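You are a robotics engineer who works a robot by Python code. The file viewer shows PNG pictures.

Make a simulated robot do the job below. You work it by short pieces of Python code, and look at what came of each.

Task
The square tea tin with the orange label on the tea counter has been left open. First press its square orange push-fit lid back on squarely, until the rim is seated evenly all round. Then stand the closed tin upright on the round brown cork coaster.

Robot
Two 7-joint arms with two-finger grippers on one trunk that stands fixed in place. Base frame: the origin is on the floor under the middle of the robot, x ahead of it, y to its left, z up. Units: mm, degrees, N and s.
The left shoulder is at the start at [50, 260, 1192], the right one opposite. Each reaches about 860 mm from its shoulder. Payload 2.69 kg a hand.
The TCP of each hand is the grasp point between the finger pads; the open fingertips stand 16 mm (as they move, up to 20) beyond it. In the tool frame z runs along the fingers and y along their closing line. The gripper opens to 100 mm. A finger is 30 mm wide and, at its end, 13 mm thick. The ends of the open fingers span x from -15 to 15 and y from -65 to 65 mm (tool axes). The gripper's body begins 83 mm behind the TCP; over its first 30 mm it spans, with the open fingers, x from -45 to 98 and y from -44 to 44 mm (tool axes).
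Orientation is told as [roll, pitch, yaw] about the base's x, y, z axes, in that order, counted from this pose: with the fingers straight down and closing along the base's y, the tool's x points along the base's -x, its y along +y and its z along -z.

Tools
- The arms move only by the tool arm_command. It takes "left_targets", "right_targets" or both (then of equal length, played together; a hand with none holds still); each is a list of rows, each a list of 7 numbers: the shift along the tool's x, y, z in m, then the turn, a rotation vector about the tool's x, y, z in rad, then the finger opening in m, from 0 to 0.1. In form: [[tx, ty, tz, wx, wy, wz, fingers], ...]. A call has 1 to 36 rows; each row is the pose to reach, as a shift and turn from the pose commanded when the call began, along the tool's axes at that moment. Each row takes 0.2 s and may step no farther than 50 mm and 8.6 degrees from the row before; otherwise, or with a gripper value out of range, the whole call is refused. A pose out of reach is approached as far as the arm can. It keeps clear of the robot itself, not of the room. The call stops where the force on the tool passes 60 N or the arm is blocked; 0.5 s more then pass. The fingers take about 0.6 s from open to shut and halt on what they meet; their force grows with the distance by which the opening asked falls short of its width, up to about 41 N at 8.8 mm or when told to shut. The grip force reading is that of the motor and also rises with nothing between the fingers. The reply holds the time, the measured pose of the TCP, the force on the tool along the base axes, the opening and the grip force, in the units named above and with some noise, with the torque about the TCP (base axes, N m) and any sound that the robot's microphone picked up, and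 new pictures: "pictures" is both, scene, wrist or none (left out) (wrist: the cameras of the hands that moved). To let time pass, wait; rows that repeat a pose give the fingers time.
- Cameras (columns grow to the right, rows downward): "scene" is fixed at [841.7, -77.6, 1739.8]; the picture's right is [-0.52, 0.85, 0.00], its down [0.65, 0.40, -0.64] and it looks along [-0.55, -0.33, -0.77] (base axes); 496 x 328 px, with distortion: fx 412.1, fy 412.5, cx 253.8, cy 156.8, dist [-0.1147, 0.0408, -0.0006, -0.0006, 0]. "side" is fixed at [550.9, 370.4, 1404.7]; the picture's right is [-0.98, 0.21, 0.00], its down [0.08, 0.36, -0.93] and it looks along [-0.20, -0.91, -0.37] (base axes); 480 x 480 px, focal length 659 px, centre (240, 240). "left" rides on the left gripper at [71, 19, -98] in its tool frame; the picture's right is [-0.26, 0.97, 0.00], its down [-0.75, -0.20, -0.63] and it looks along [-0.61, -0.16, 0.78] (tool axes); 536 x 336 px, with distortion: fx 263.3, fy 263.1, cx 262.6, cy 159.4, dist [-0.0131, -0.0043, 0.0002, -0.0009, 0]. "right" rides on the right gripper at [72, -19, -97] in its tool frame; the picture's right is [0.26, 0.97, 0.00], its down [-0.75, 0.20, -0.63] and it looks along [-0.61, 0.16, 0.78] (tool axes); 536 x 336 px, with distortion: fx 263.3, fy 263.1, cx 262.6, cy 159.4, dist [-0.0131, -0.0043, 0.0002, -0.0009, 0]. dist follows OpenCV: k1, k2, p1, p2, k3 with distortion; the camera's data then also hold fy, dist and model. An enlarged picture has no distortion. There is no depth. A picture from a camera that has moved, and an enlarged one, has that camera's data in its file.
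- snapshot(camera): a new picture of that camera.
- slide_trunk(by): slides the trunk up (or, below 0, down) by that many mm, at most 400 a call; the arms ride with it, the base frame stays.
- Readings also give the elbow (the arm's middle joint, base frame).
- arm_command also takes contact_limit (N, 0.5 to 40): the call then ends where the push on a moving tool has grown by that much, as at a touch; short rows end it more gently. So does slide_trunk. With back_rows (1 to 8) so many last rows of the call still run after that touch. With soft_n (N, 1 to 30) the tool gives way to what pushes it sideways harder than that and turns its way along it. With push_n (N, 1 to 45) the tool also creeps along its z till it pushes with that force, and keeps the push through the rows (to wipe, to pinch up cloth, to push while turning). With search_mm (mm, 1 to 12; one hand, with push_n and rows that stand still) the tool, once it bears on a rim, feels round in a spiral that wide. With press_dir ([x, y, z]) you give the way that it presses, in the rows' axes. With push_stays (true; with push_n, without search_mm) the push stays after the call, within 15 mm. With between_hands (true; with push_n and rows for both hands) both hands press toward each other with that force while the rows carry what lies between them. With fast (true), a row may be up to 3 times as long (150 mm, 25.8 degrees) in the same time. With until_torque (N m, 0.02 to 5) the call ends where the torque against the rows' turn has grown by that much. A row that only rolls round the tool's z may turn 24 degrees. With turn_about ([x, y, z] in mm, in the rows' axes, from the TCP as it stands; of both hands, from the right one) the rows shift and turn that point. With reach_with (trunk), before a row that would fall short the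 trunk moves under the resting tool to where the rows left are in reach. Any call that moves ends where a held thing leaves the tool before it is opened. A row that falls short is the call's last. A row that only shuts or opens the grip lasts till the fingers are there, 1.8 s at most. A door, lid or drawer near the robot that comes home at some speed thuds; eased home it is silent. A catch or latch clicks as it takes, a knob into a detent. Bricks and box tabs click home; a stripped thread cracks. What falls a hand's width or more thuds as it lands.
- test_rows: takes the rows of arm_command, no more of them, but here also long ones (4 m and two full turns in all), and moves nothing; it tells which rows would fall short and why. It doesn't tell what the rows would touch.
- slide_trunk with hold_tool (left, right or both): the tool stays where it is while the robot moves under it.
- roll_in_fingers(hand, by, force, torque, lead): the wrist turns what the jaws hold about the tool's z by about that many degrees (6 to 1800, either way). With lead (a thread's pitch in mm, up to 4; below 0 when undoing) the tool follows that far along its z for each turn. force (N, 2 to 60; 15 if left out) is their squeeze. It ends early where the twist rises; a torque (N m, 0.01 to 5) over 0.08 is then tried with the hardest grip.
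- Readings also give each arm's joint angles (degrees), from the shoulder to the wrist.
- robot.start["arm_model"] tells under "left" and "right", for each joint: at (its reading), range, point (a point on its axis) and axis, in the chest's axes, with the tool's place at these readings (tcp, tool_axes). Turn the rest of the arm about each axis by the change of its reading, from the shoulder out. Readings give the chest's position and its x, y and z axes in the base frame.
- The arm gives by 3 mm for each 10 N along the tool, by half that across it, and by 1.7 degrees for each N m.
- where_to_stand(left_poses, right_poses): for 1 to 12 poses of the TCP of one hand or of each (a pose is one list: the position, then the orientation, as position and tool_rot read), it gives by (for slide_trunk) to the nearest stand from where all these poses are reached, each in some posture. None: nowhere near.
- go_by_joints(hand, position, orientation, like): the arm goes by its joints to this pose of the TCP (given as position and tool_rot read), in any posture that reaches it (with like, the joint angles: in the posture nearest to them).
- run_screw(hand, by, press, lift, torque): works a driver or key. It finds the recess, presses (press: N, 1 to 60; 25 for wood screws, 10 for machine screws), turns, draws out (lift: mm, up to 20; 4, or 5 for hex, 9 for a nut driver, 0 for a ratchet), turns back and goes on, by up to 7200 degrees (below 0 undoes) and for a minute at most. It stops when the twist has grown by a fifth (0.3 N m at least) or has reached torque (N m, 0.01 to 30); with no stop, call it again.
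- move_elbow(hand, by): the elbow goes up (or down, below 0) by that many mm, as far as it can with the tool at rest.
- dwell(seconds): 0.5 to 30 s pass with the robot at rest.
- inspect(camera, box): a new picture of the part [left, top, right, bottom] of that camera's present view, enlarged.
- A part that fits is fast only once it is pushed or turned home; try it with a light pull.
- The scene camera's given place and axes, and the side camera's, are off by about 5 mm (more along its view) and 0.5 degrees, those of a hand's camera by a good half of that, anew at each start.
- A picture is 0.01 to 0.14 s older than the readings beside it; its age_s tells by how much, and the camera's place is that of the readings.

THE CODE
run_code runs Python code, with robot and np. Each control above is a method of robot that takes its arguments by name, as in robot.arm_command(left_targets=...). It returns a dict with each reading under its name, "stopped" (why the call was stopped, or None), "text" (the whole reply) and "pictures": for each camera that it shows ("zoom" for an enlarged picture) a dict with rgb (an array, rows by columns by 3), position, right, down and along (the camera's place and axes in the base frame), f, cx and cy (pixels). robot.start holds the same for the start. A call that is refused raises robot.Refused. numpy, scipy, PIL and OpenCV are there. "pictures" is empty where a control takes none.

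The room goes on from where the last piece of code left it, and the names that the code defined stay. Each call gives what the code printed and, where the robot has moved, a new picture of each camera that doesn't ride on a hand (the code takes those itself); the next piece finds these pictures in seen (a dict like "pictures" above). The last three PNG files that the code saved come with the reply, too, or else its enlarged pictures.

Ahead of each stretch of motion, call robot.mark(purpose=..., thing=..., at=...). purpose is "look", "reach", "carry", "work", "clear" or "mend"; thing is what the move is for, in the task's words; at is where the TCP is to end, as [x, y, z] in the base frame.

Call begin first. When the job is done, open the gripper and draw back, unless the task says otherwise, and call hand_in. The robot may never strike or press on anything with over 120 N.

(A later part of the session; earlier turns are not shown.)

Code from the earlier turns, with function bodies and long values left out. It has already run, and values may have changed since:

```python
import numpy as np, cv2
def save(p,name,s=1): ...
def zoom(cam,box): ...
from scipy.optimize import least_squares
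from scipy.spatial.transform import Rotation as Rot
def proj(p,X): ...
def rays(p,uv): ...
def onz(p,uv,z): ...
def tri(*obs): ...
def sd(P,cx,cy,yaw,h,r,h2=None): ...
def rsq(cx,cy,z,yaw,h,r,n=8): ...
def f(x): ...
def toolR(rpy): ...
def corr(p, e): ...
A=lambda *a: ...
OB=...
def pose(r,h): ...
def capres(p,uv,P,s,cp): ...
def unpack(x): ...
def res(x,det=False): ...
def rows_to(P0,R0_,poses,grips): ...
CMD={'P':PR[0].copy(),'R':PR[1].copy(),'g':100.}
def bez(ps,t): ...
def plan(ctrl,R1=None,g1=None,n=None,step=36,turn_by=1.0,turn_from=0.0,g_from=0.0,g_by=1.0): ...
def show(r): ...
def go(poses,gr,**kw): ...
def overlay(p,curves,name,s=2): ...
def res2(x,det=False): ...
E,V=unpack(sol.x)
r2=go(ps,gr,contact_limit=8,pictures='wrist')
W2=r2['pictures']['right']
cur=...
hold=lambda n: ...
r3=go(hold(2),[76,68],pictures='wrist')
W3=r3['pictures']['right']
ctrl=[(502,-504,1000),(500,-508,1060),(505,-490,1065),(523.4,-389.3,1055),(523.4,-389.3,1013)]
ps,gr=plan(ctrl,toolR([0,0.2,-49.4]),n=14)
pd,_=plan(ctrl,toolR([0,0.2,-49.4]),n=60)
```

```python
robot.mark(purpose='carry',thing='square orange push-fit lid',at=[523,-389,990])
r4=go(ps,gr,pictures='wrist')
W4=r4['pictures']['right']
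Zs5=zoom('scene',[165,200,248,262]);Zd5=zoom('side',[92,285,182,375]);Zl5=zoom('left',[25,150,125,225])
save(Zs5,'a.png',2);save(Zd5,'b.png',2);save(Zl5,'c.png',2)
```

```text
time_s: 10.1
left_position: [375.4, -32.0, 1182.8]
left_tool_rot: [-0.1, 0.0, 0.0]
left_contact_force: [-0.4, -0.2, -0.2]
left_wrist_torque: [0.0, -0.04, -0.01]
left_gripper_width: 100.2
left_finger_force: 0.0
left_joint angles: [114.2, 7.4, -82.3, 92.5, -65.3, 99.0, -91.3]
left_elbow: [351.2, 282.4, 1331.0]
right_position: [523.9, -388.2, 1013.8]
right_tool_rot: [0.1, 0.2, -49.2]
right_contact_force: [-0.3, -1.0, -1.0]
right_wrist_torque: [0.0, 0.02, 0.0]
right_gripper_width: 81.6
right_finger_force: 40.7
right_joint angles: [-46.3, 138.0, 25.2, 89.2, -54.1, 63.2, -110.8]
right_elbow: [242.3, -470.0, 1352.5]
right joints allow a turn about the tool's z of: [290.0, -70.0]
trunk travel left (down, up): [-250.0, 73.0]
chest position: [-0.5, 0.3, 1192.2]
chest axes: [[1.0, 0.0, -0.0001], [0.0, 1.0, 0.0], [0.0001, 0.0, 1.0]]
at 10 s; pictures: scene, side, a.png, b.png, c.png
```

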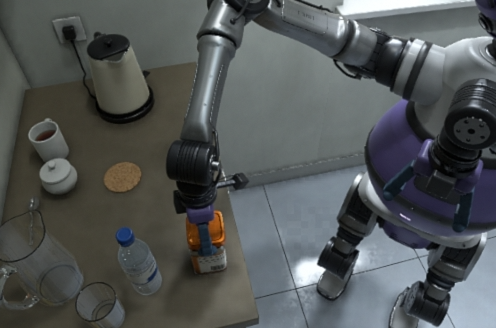

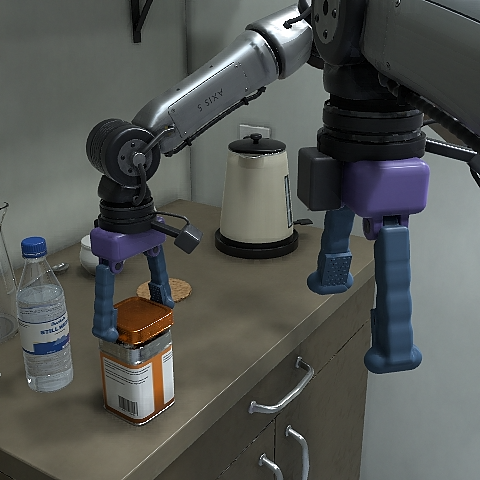

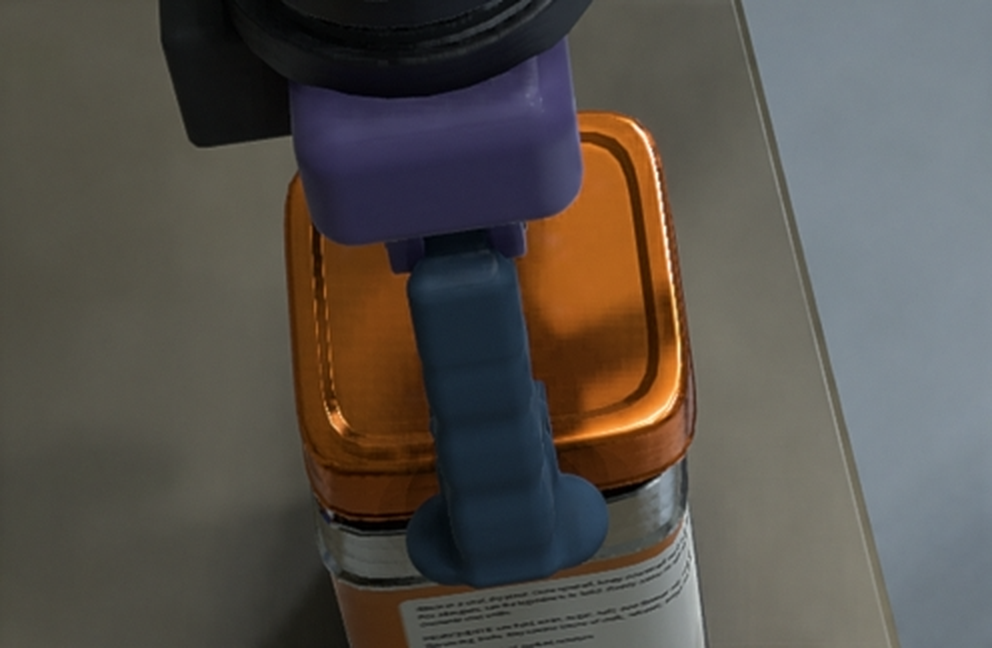

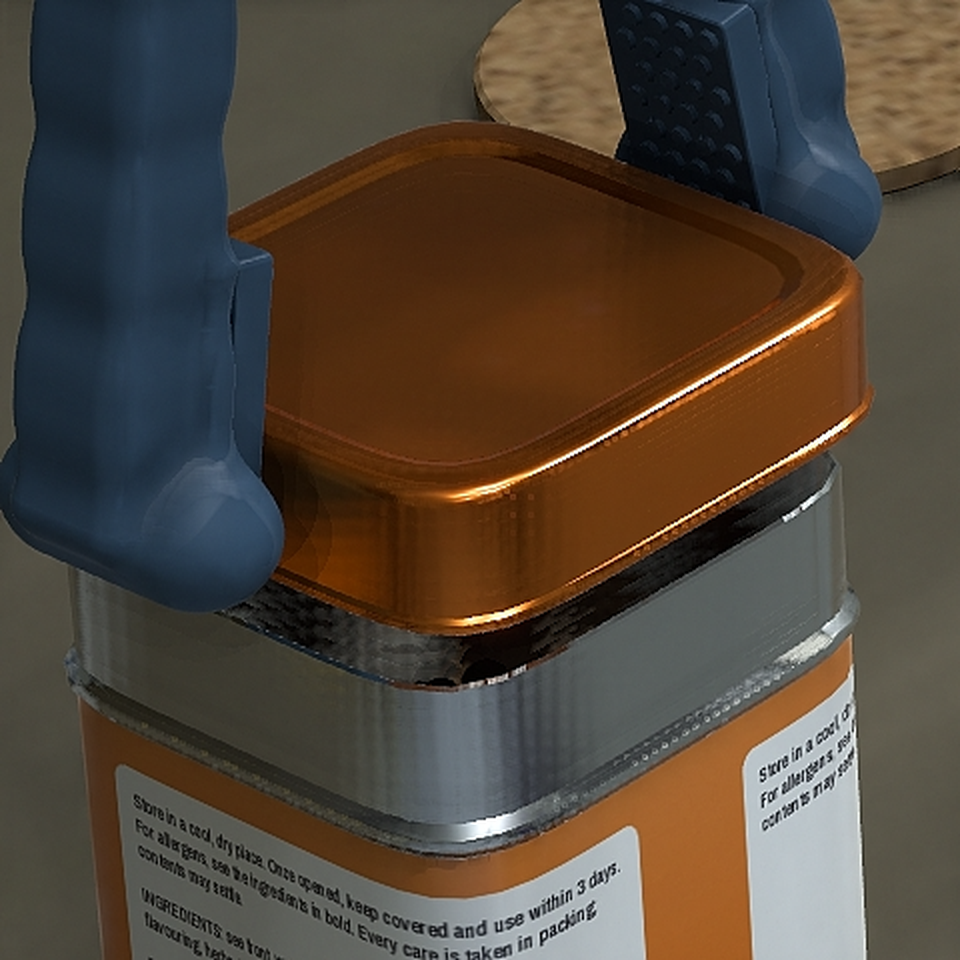

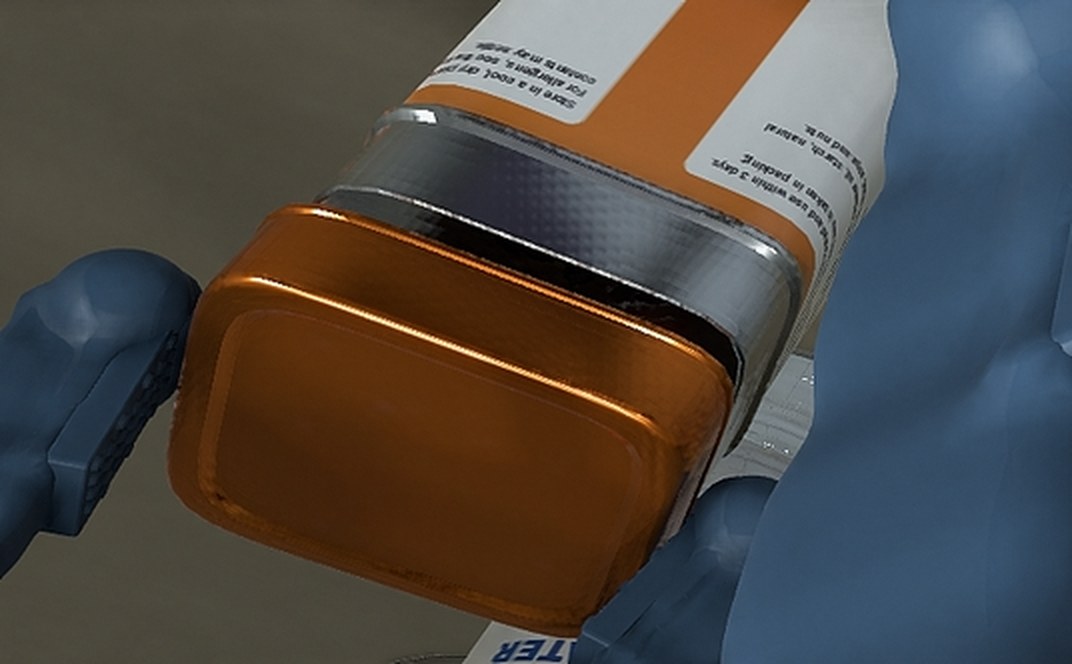

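```python
def onplane(p,uv,C,R,h):
    d=rays(p,uv)@R;o=(p['position']-C)@R
    t=(h-o[2])/d[:,2];return o+d*t[:,None]
LH=V['lz']-V['zt']
def fitlid(obs,x0,free_tilt=True,Ex=None):
    Ex=E if Ex is None else Ex
    def f(x):
        R=Rot.from_euler('xyz',[x[4],x[5],x[3]],degrees=True).as_matrix();o=[]
        for c,p,k,uv in obs:
            q=corr(p,Ex[c])
            if k=='top': o.append(sd(onplane(q,uv,x[:3],R,LH),0,0,0,V['hl']-.5,V['rl']-.5))
            else: o.append(sd(onplane(q,uv,x[:3],R,0.3),0,0,0,V['hl']+.5,V['rl']+.5))
        f.o=o
        return np.concatenate(o+[x[4:6]*(0.01 if free_tilt else 100)])
    s=least_squares(f,x0,loss='soft_l1',f_scale=.5);f(s.x)
    print('lid',s.x.round(2),[(c,k,round(float(r.mean()),2),round(float(r.std()),2)) for (c,p,k,uv),r in zip(obs,f.o)])
    return s.x
obs5=[('side',Zd5,'bot',A((275,580),(330,606),(385,627),(440,636),(490,633),(540,617),(650,562),(760,497),(830,450),(865,420),(875,398))),
('side',Zd5,'top',A((235,211),(300,180),(380,140),(420,126),(465,121),(510,126),(560,140),(620,161),(760,213),(820,240),(850,260))),
('scene',Zs5,'top',A((295,178),(284,205),(286,280),(293,380),(590,112),(620,114),(645,127),(658,150))),
('scene',Zs5,'bot',A((318,503),(340,516),(370,521),(405,518),(620,492),(665,476),(688,455),(696,425),(693,370))),
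('left',Zl5,'bot',A((272,212),(295,204),(325,206),(400,231),(500,268),(620,313),(700,347),(725,368),(735,390))),
('left',Zl5,'top',A((200,295),(180,370),(168,450),(170,485),(190,510),(260,542),(370,582),(490,620),(550,635)))]
xl=fitlid(obs5,[523,-389,993,41,0,0]);xl2=fitlid(obs5,[523,-389,993,41,0,0],False)
for sub in (obs5[:2],obs5[2:4],obs5[4:]): fitlid(sub,xl2,False)
rim5=[('side',Zd5,A((240,617),(330,662),(390,684),(440,689),(490,683),(540,662),(660,596),(780,522),(825,490),(838,468))),('left',Zl5,A((320,198),(345,187),(375,190),(470,222),(600,275),(690,312),(725,335),(742,362)))]
for c,p,uv in rim5: print(c,sd(onz(corr(p,E[c]),uv,V['zrim']),V['tx'],V['ty'],V['tyaw'],V['hrim'],V['rrim']).round(1))
# per-camera rim centre at the common height
for c,p,uv in OB['rim'][:4]:
    q=least_squares(lambda x:sd(onz(corr(p,E[c]),uv,V['zrim']),*x,V['rrim']),[523,-389,41,36]);print('rim',c,q.x.round(2))
for c,sub in (('side',obs5[:2]),('scene',obs5[2:4]),('left',obs5[4:])):
    def f(x):
        return np.concatenate([sd(onz(corr(p,E[c]),uv,xl2[2]+(LH if k=='top' else .3)),*x[:3],x[3]+(-.5 if k=='top' else .5),V['rl']+(-.5 if k=='top' else .5)) for _,p,k,uv in sub])
    print('lid',c,least_squares(f,[523,-389,41,38]).x.round(2))
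Zw5=zoom('right',[165,10,395,210]);save(Zw5,'a.png',2)
```

```text
lid [ 5.2201e+02 -3.8766e+02  9.9331e+02  4.0680e+01 -6.4000e-01  3.0000e-01] [('side', 'bot', 0.52, 0.6), ('side', 'top', 0.06, 0.41), ('scene', 'top', 0.11, 0.44), ('scene', 'bot', 0.47, 0.37), ('left', 'bot', -0.25, 0.34), ('left', 'top', 0.41, 0.5)]
lid [ 522.04 -387.36  993.51   40.52   -0.      0.  ] [('side', 'bot', 1.07, 0.65), ('side', 'top', 0.41, 0.3), ('scene', 'top', 0.13, 0.45), ('scene', 'bot', 0.43, 0.43), ('left', 'bot', 0.21, 0.25), ('left', 'top', 0.72, 0.5)]
lid [ 522.28 -377.27  998.69   41.02   -0.     -0.  ] [('side', 'bot', 0.13, 0.56), ('side', 'top', -0.04, 0.37)]
lid [ 524.34 -385.36  998.07   39.73   -0.     -0.  ] [('scene', 'top', 0.01, 0.32), ('scene', 'bot', 0.02, 0.28)]
lid [ 520.23 -384.56  995.84   41.06    0.     -0.  ] [('left', 'bot', 0.0, 0.13), ('left', 'top', 0.06, 0.48)]
side [-0.7  0.1 -0.4 -0.6 -0.4 -0.2  0.5 -0.1 -0.4 -0. ]
left [-0.5 -0.3 -0.8 -0.4 -1.1 -1.7 -1.4 -0.7]
rim scene [ 523.54 -389.14   40.37   36.12]
rim side [ 523.24 -389.44   41.06   36.19]
rim right [ 523.59 -389.38   39.63   35.82]
rim left [ 523.18 -389.28   41.58   36.2 ]
lid side [ 521.92 -386.85   41.07   38.47]
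lid scene [ 522.44 -387.27   39.77   38.09]
lid left [ 522.11 -387.74   41.13   38.26]
at 10 s; pictures: a.png
```

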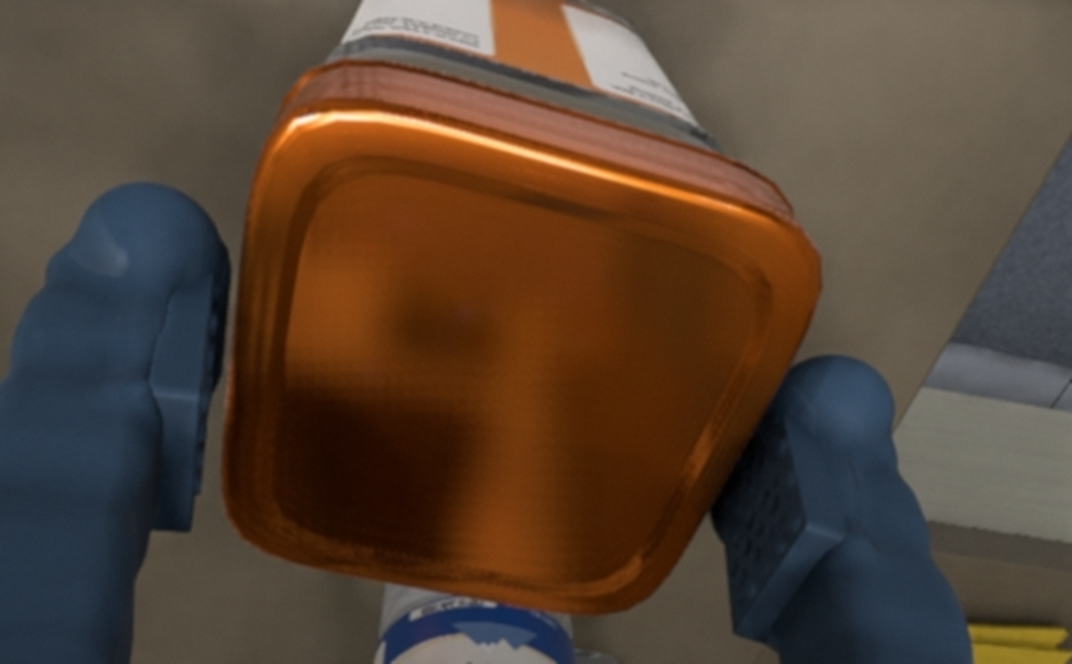

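```python
robot.mark(purpose='carry',thing='square orange push-fit lid',at=[525,-390,990])
Rl=toolR([0.1,0.2,-49.35])
zs=[1011,1008.5,1006.5,1005,1003.5,1002,1000.5,999,997.5,996,994.5,993,991.5,990,988.5,987,985.5]
fr=[.5,.9]+[1]*(len(zs)-2)
P0=CMD['P'].copy();T=np.array([524.8,-391.0])
ps=[(np.r_[P0[:2]+(T-P0[:2])*f_,z],Rl) for z,f_ in zip(zs,fr)]
r5=go(ps,[68]*len(ps),contact_limit=6)
Zs6=zoom('scene',[165,200,248,262]);Zd6=zoom('side',[92,285,182,375]);Zl6=zoom('left',[25,150,125,225])
save(Zs6,'a.png',2);save(Zd6,'b.png',2);save(Zl6,'c.png',2)
```

```text
time_s: 14.1
left_position: [375.1, -31.7, 1182.9]
left_tool_rot: [-0.1, 0.0, 0.0]
left_contact_force: [1.0, -0.6, 0.2]
left_wrist_torque: [-0.01, 0.01, 0.01]
left_gripper_width: 100.2
left_finger_force: 0.1
left_joint angles: [114.2, 7.4, -82.3, 92.4, -65.3, 99.0, -91.3]
left_elbow: [348.4, 284.9, 1330.2]
right_position: [525.5, -389.5, 989.5]
right_tool_rot: [0.1, 0.3, -49.2]
right_contact_force: [-0.6, 1.5, 2.9]
right_wrist_torque: [0.0, 0.0, -0.01]
right_gripper_width: 81.6
right_finger_force: 40.0
right_joint angles: [-49.5, 138.1, 25.1, 88.5, -54.8, 60.5, -111.0]
right_elbow: [252.6, -474.7, 1340.4]
right joints allow a turn about the tool's z of: [290.0, -70.0]
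trunk travel left (down, up): [-250.0, 72.0]
chest position: [-0.9, 0.6, 1192.2]
chest axes: [[1.0, 0.0, 0.0003], [0.0, 1.0, -0.0004], [-0.0003, 0.0004, 1.0]]
heard: snap
stopped in row 17 (right hand): the force on the tool changed by as much as was asked; the commanded pose now lies on the row's line, as far along as the tool got
at 14 s; pictures: scene, side, a.png, b.png, c.png
```

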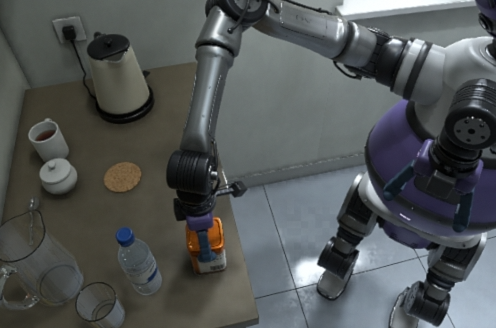

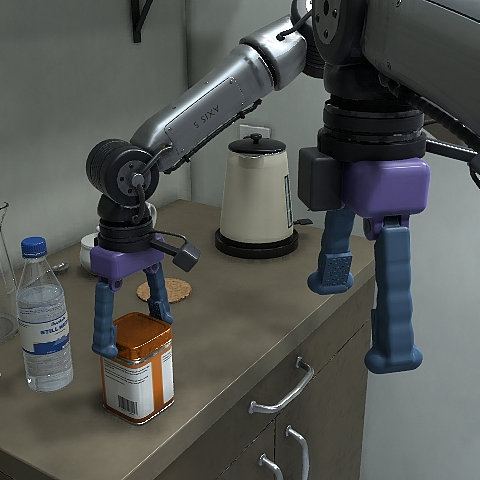

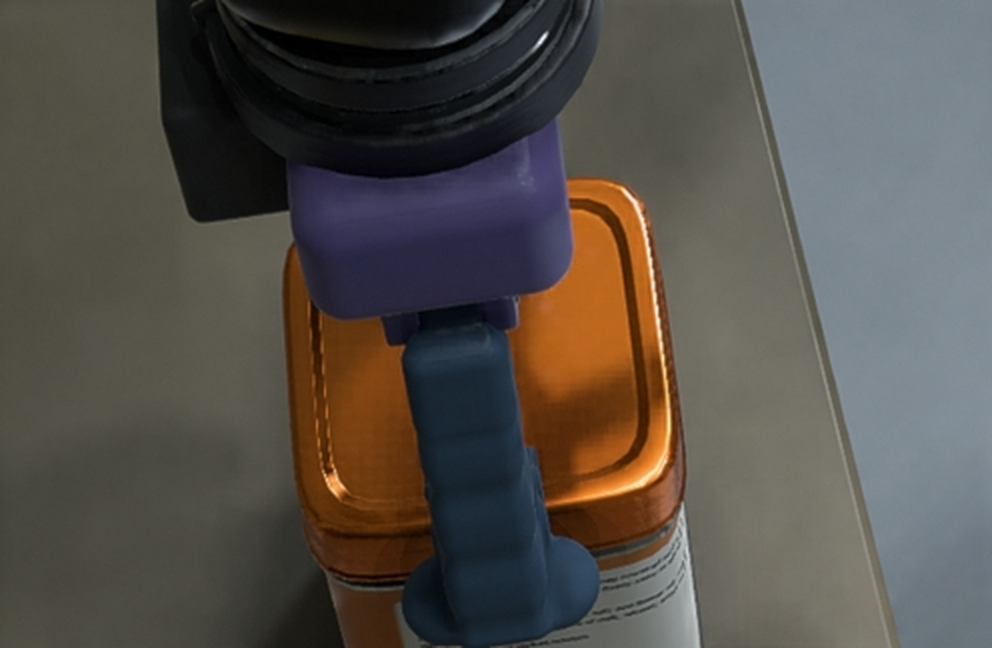

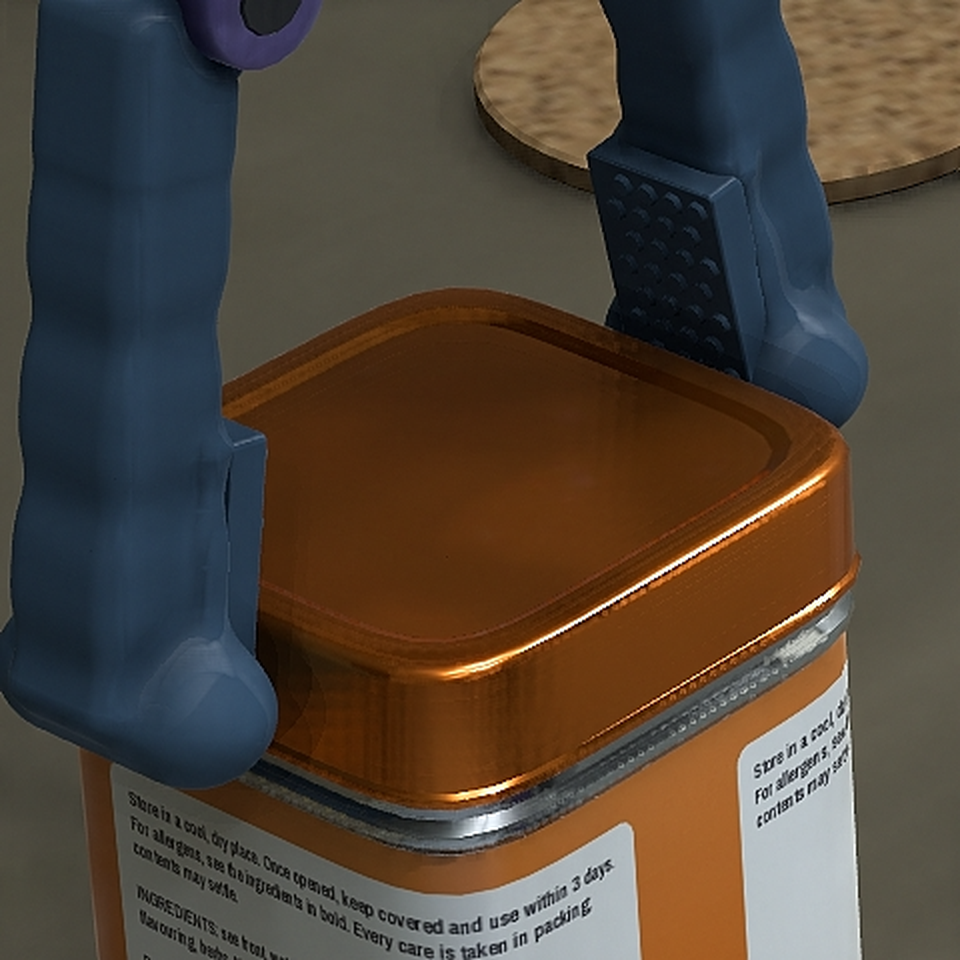

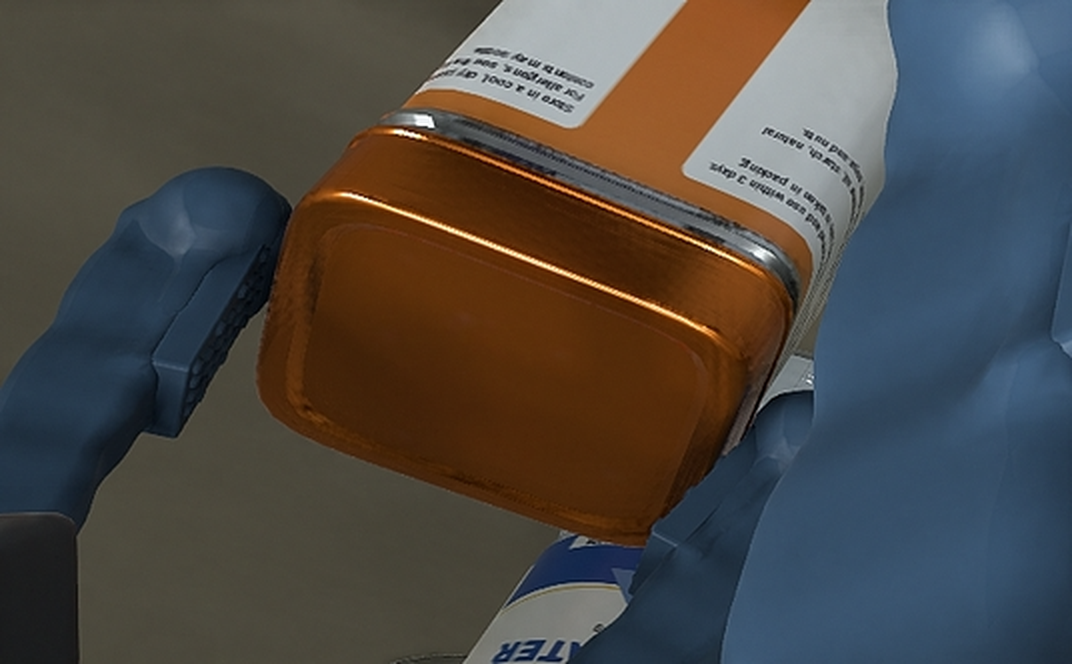

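```python
robot.mark(purpose='work',thing='square orange push-fit lid',at=[525,-390,988])
r6=robot.arm_command(right_targets=[[0,0,0,0,0,0,0.068]]*6,push_n=25)
print(r6['text'])
Zs7=zoom('scene',[165,200,248,262]);Zd7=zoom('side',[92,285,182,375]);Zl7=zoom('left',[25,150,125,225])
save(Zs7,'a.png',2);save(Zd7,'b.png',2);save(Zl7,'c.png',2)
```

```text
time_s: 15.4
left_position: [372.8, -30.4, 1183.8]
left_tool_rot: [-0.2, -0.1, 0.0]
left_contact_force: [0.0, 0.1, 0.9]
left_mean force: [0.01, -0.09, -0.13]
left_wrist_torque: [0.01, 0.02, 0.0]
left_gripper_width: 100.2
left_finger_force: 0.0
left_joint angles: [114.1, 7.4, -82.4, 92.5, -65.3, 99.0, -91.3]
left_elbow: [348.4, 284.9, 1330.2]
right_position: [525.6, -389.4, 989.4]
right_tool_rot: [0.1, -0.2, -49.0]
right_contact_force: [-4.8, -2.5, 25.7]
right_mean force: [-3.5, -1.18, 19.76]
right_wrist_torque: [-0.04, 0.2, -0.01]
right_gripper_width: 81.6
right_finger_force: 40.6
right_joint angles: [-49.9, 138.3, 25.1, 88.2, -55.0, 60.3, -111.0]
right_elbow: [252.5, -472.3, 1340.7]
right joints allow a turn about the tool's z of: [290.0, -70.0]
trunk travel left (down, up): [-250.0, 72.0]
chest position: [-2.7, 2.1, 1192.4]
chest axes: [[1.0, 0.0, 0.0027], [0.0, 1.0, -0.0014], [-0.0027, 0.0014, 1.0]]
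at 15 s; pictures: scene, side, a.png, b.png, c.png
```

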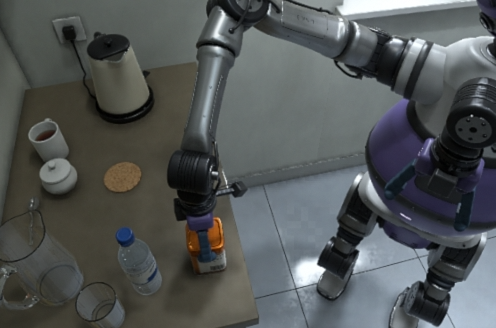

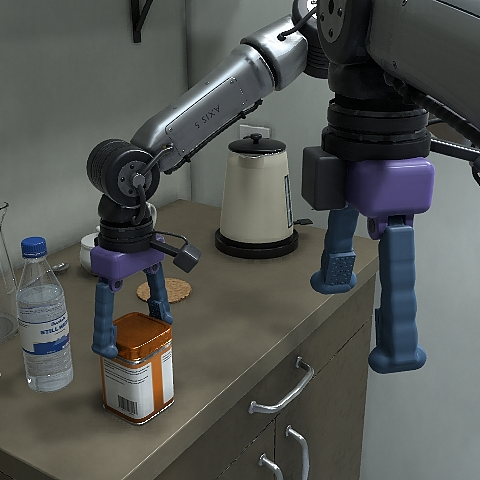

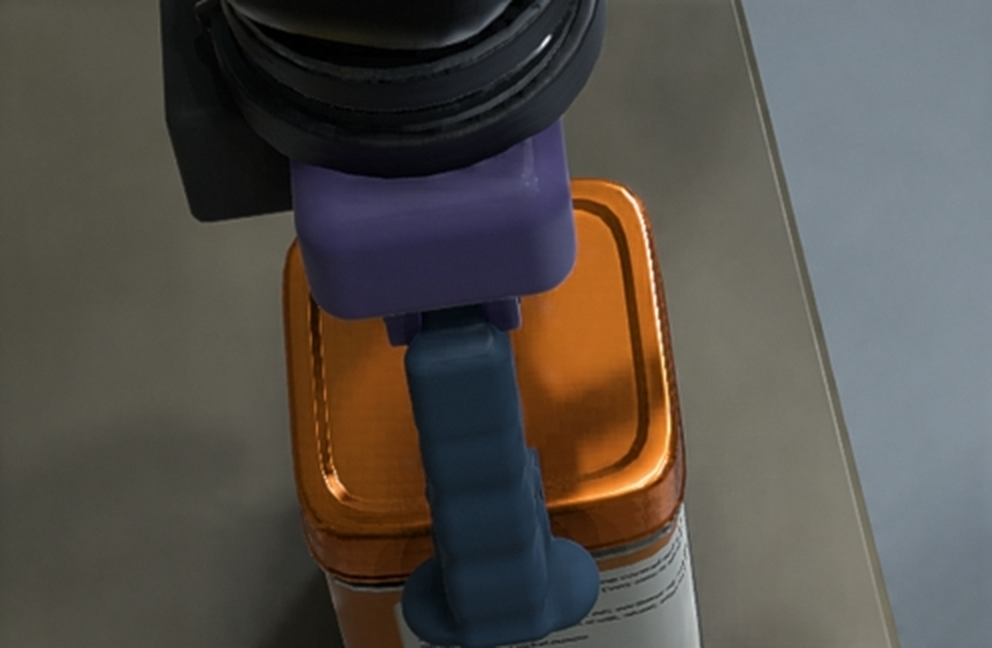

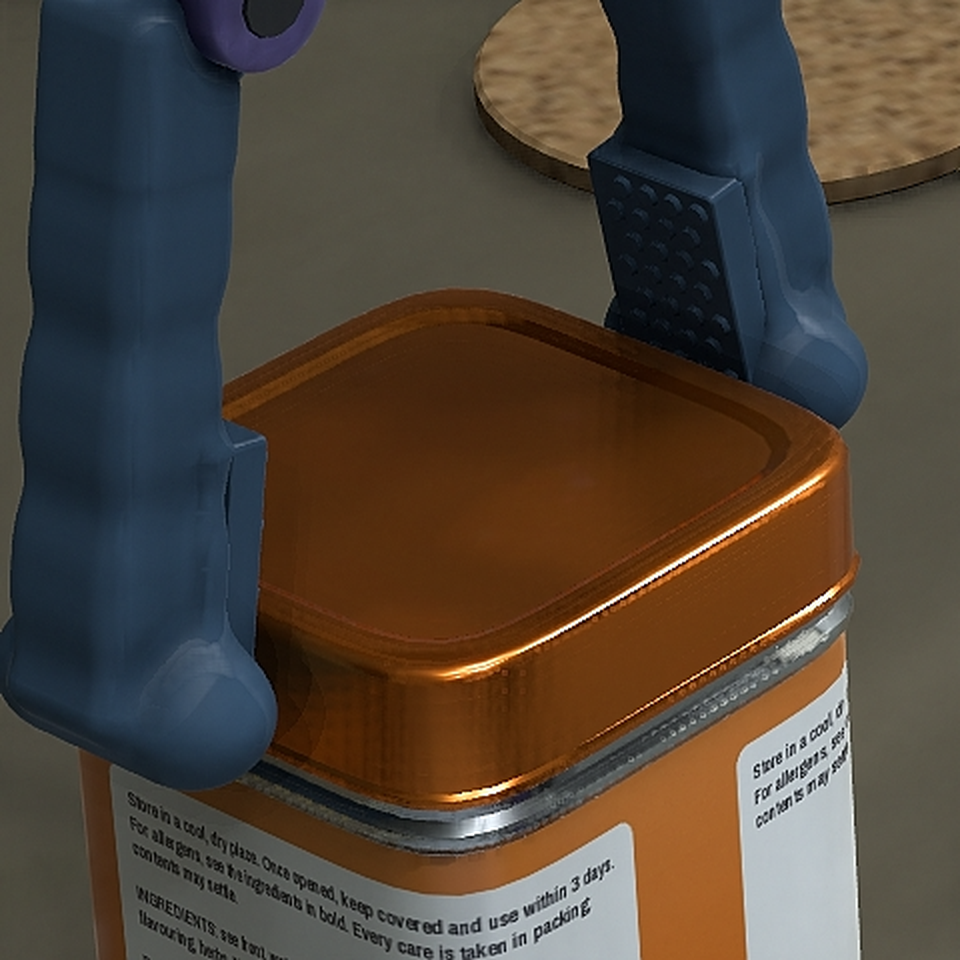

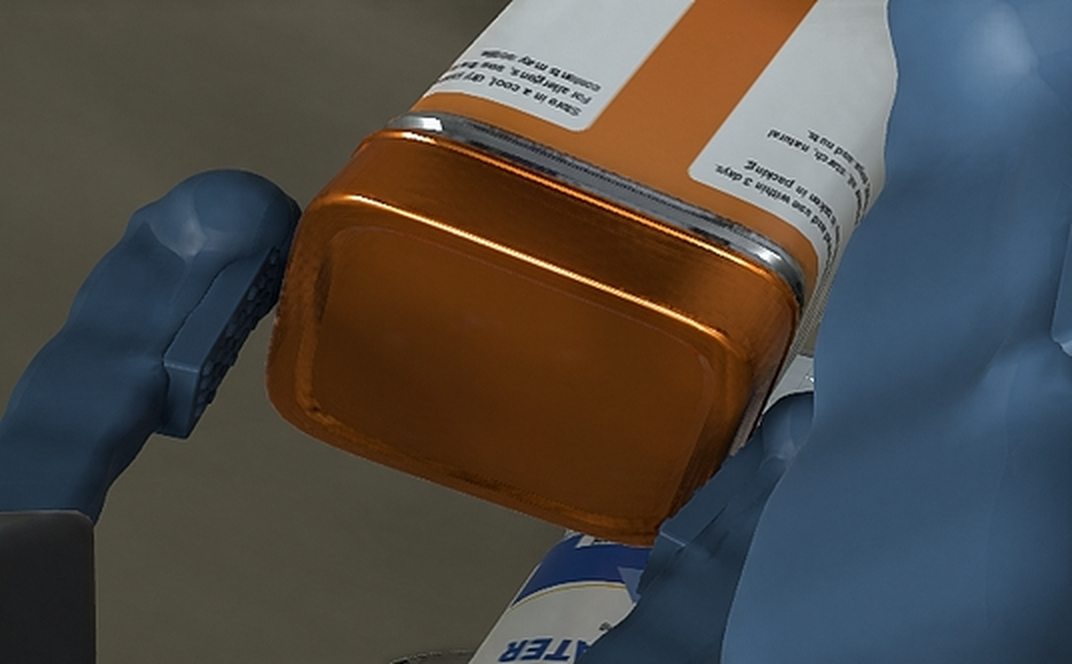

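```python
obs7=[('side',Zd7,'bot',A((275,755),(330,780),(390,802),(445,809),(495,805),(545,787),(650,731),(760,663),(830,615),(855,585))),
('side',Zd7,'top',A((228,383),(300,346),(370,311),(410,295),(455,288),(500,293),(550,308),(605,326),(750,383),(810,410),(840,432))),
('scene',Zs7,'top',A((292,245),(283,275),(285,340),(292,440),(580,179),(610,181),(635,193),(648,215))),
('scene',Zs7,'bot',A((318,565),(340,578),(370,583),(402,580),(610,550),(655,536),(678,515),(686,485),(683,430)))]
x7=fitlid(obs7,[523,-389,969,41,0,0])
P6=pose(r6,'right');q=corr(Zd7,E['side'])
w=lambda t:P6[0]+P6[1]@np.array(t)
s=least_squares(lambda x:(proj(q,[w([-x[0],x[1],x[2]]),w([x[0],x[1],x[2]])])*2-[(588,156),(712,201)]).ravel(),[10,-38,-15]);print('pad top',s.x,s.fun)
def on_x(q,uv,x,P):
    d=rays(q,uv)@P[1];o=(q['position']-P[0])@P[1];return o+d*((x-o[0])/d[:,0])[:,None]
print('pad edge +x',on_x(q,A((712,201),(748,375),(742,180)),s.x[0],P6).round(1))
print('pad edge -x',on_x(q,A((588,156),(618,295),(615,140)),-s.x[0],P6).round(1))
print('shaft inner edge -x',on_x(q,A((620,125),(615,60),(602,5)),-8,P6).round(1))
print('hinge',on_x(q,A((270,10)),15,P6).round(1))
print('+y pad top',on_x(q,A((266,436),(256,660),(232,447)),s.x[0],P6).round(1))
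print('+y shaft inner',on_x(q,A((222,400),(232,280),(238,100)),8,P6).round(1))
Z=zoom('side',[85,250,190,375]);save(Z,'a.png',2)
```

```text
lid [ 5.2421e+02 -3.9009e+02  9.6883e+02  4.1190e+01 -7.3000e-01 -5.0000e-02] [('side', 'bot', 0.27, 0.77), ('side', 'top', 0.28, 0.48), ('scene', 'top', 0.11, 0.47), ('scene', 'bot', 0.31, 0.3)]
pad top [ 10.3875966  -38.53649498 -20.65421448] [ 0.25476038 -0.67879833 -0.25137956  0.66979022]
pad edge +x [[ 10.4 -38.6 -20.7]
 [ 10.4 -43.4   5.3]
 [ 10.4 -44.  -21.4]]
pad edge -x [[-10.4 -38.5 -20.6]
 [-10.4 -42.3   0.3]
 [-10.4 -43.3 -20.9]]
shaft inner edge -x [[ -8.  -42.  -24.2]
 [ -8.  -41.7 -33.2]
 [ -8.  -40.  -41.3]]
hinge [[ 15.   33.8 -75.8]]
+y pad top [[ 10.4  35.1 -21.2]
 [ 10.4  39.2   6.2]
 [ 10.4  40.3 -22.1]]
+y shaft inner [[  8.   39.1 -26.8]
 [  8.   36.2 -40.9]
 [  8.   33.3 -62.4]]
at 15 s; pictures: a.png
```

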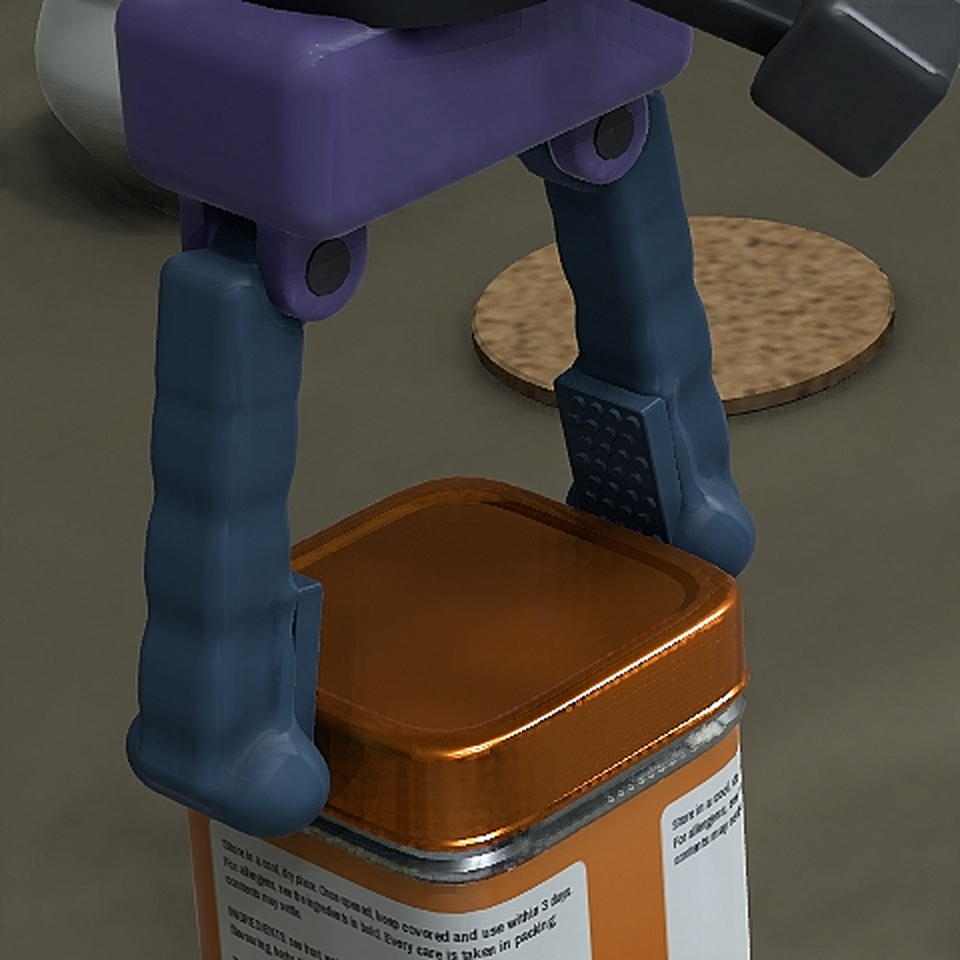

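```python
robot.mark(purpose='carry',thing='closed tea tin',at=[456,-723,994])
rows=[[0,0,-d/1000,0,0,0,0.068] for d in (2,6,10.5,15,19,22,23)]
r7=robot.arm_command(right_targets=rows);print(r7['text'])
Zd8=zoom('side',[70,290,210,430]);Zl8=zoom('left',[10,110,150,220])
save(Zd8,'a.png',2);save(Zl8,'b.png',2)
```

```text
time_s: 17.1
left_position: [375.0, -31.7, 1183.4]
left_tool_rot: [-0.1, 0.0, 0.0]
left_contact_force: [0.9, 0.1, -1.1]
left_wrist_torque: [-0.01, -0.04, 0.04]
left_gripper_width: 100.2
left_finger_force: 0.0
left_joint angles: [114.2, 7.4, -82.3, 92.4, -65.3, 99.0, -91.3]
left_elbow: [348.1, 281.7, 1329.7]
right_position: [524.5, -391.4, 998.4]
right_tool_rot: [0.1, 0.3, -49.2]
right_contact_force: [0.4, 0.3, -4.2]
right_wrist_torque: [-0.03, 0.01, 0.03]
right_gripper_width: 81.6
right_finger_force: 40.9
right_joint angles: [-48.3, 138.0, 25.1, 88.6, -54.6, 61.6, -111.1]
right_elbow: [251.1, -476.2, 1343.4]
right joints allow a turn about the tool's z of: [290.0, -60.0]
trunk travel left (down, up): [-250.0, 72.0]
chest position: [0.2, -1.2, 1193.1]
chest axes: [[1.0, 0.0, -0.0003], [0.0, 1.0, 0.0003], [0.0003, -0.0003, 1.0]]
at 17 s; pictures: scene, side, a.png, b.png
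```

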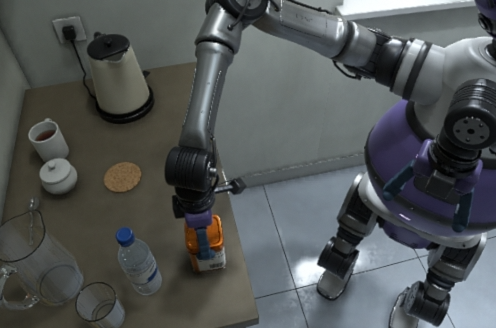

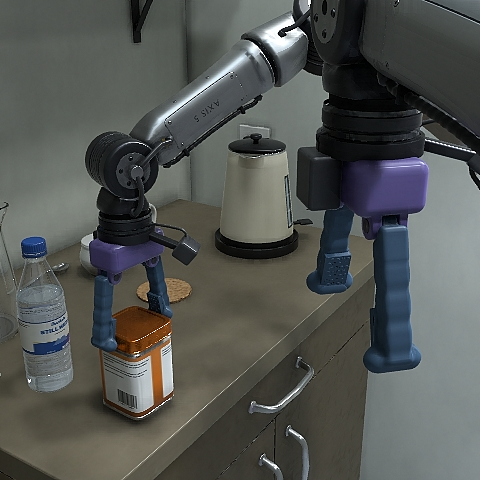

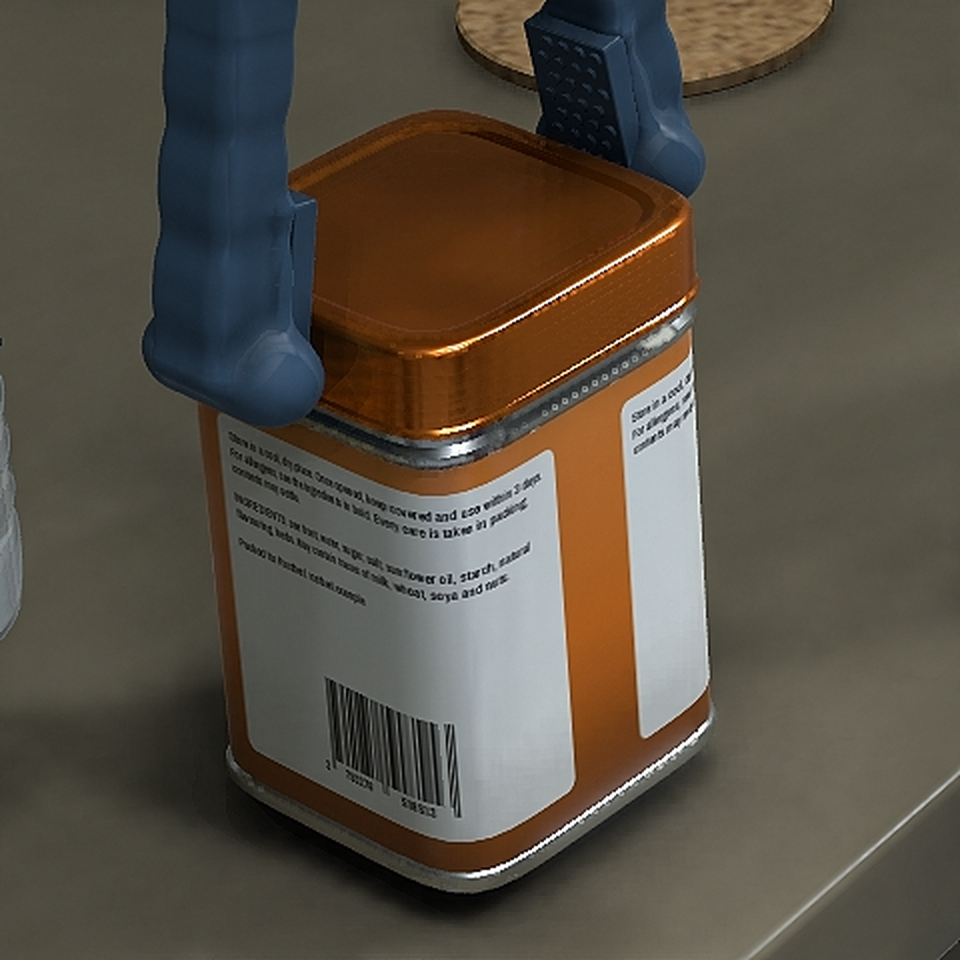

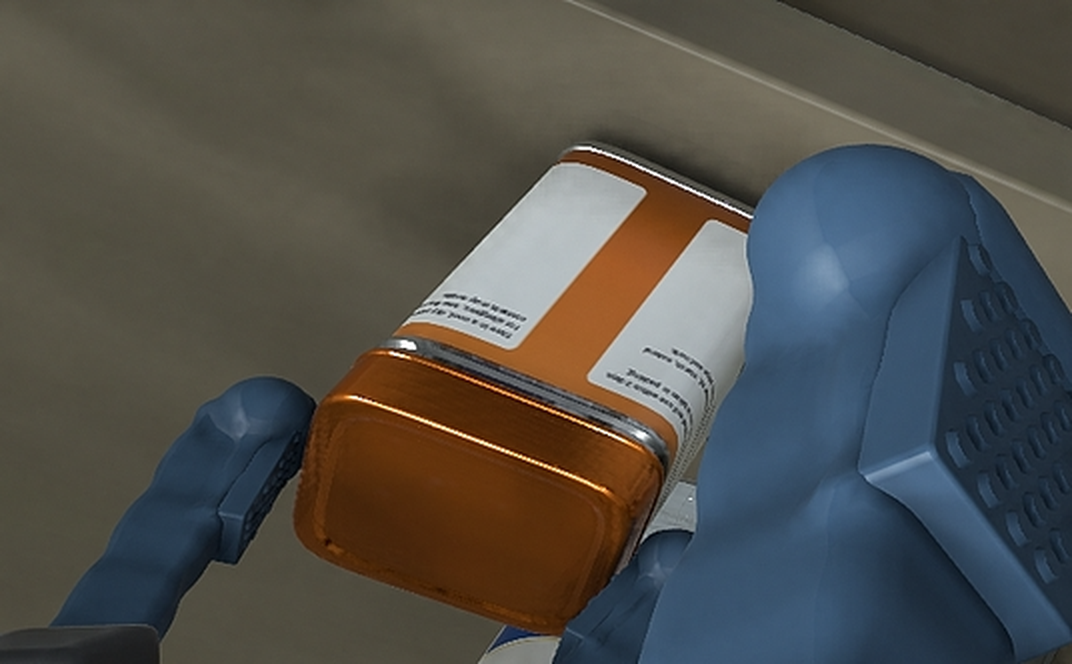

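```python
CMD.update(P=np.array([524.7,-391.1,1000.]),R=Rl,g=68.)
ps,gr=plan([(521,-410,1018),(458,-712,1020),(455.7,-723.0,1004)],n=20)
print([p[0].round().tolist() for p in ps])
robot.mark(purpose='carry',thing='closed tea tin',at=[456,-723,994])
r8=go(ps,gr,pictures='wrist')
W8=r8['pictures']['right']
Zs9=zoom('scene',[75,130,165,205]);Zd9=zoom('side',[115,205,215,315])
circ=lambda z:np.array([[V['cx']+V['cr']*np.cos(a),V['cy']+V['cr']*np.sin(a),z] for a in np.linspace(0,2*np.pi,60)])
P8=pose(r8,'right')[0];c8=P8[:2]+[-1.4,-.7]
cur=[(circ(V['cz']),(0,255,0)),(rsq(*c8,P8[2]-989.4+V['zt'],41,37,13),(0,255,255))]
overlay(corr(Zs9,E['scene']),cur,'a.png');overlay(corr(Zd9,E['side']),cur,'b.png');overlay(corr(W8,E['right']),cur,'c.png')
```

```text
[[524.0, -393.0, 1001.0], [523.0, -400.0, 1004.0], [521.0, -410.0, 1006.0], [518.0, -425.0, 1008.0], [514.0, -442.0, 1010.0], [510.0, -462.0, 1011.0], [505.0, -484.0, 1013.0], [501.0, -507.0, 1014.0], [496.0, -532.0, 1014.0], [490.0, -557.0, 1015.0], [485.0, -582.0, 1015.0], [480.0, -606.0, 1015.0], [475.0, -630.0, 1014.0], [471.0, -652.0, 1014.0], [466.0, -672.0, 1012.0], [463.0, -689.0, 1011.0], [460.0, -704.0, 1010.0], [457.0, -714.0, 1008.0], [456.0, -721.0, 1005.0], [456.0, -723.0, 1004.0]]
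time_s: 21.4
left_position: [375.0, -31.9, 1183.1]
left_tool_rot: [-0.1, 0.0, 0.0]
left_contact_force: [0.4, 0.6, 0.7]
left_wrist_torque: [-0.01, -0.04, -0.01]
left_gripper_width: 100.2
left_finger_force: 0.1
left_joint angles: [114.2, 7.4, -82.3, 92.5, -65.3, 99.0, -91.3]
left_elbow: [353.4, 282.6, 1330.1]
right_position: [456.0, -723.6, 1003.9]
right_tool_rot: [0.1, 0.3, -49.1]
right_contact_force: [0.6, 0.2, -3.6]
right_wrist_torque: [-0.01, -0.02, 0.0]
right_gripper_width: 81.6
right_finger_force: 40.9
right_joint angles: [-56.1, 118.3, 21.7, 44.2, -51.3, 77.4, -162.4]
right_elbow: [195.3, -546.0, 1268.1]
right joints allow a turn about the tool's z of: [360.0, -10.0]
trunk travel left (down, up): [-250.0, 72.0]
chest position: [0.2, -1.5, 1193.1]
chest axes: [[1.0, 0.0, -0.0003], [0.0, 1.0, 0.0005], [0.0003, -0.0005, 1.0]]
at 21 s; pictures: scene, side, a.png, b.png, c.png
```

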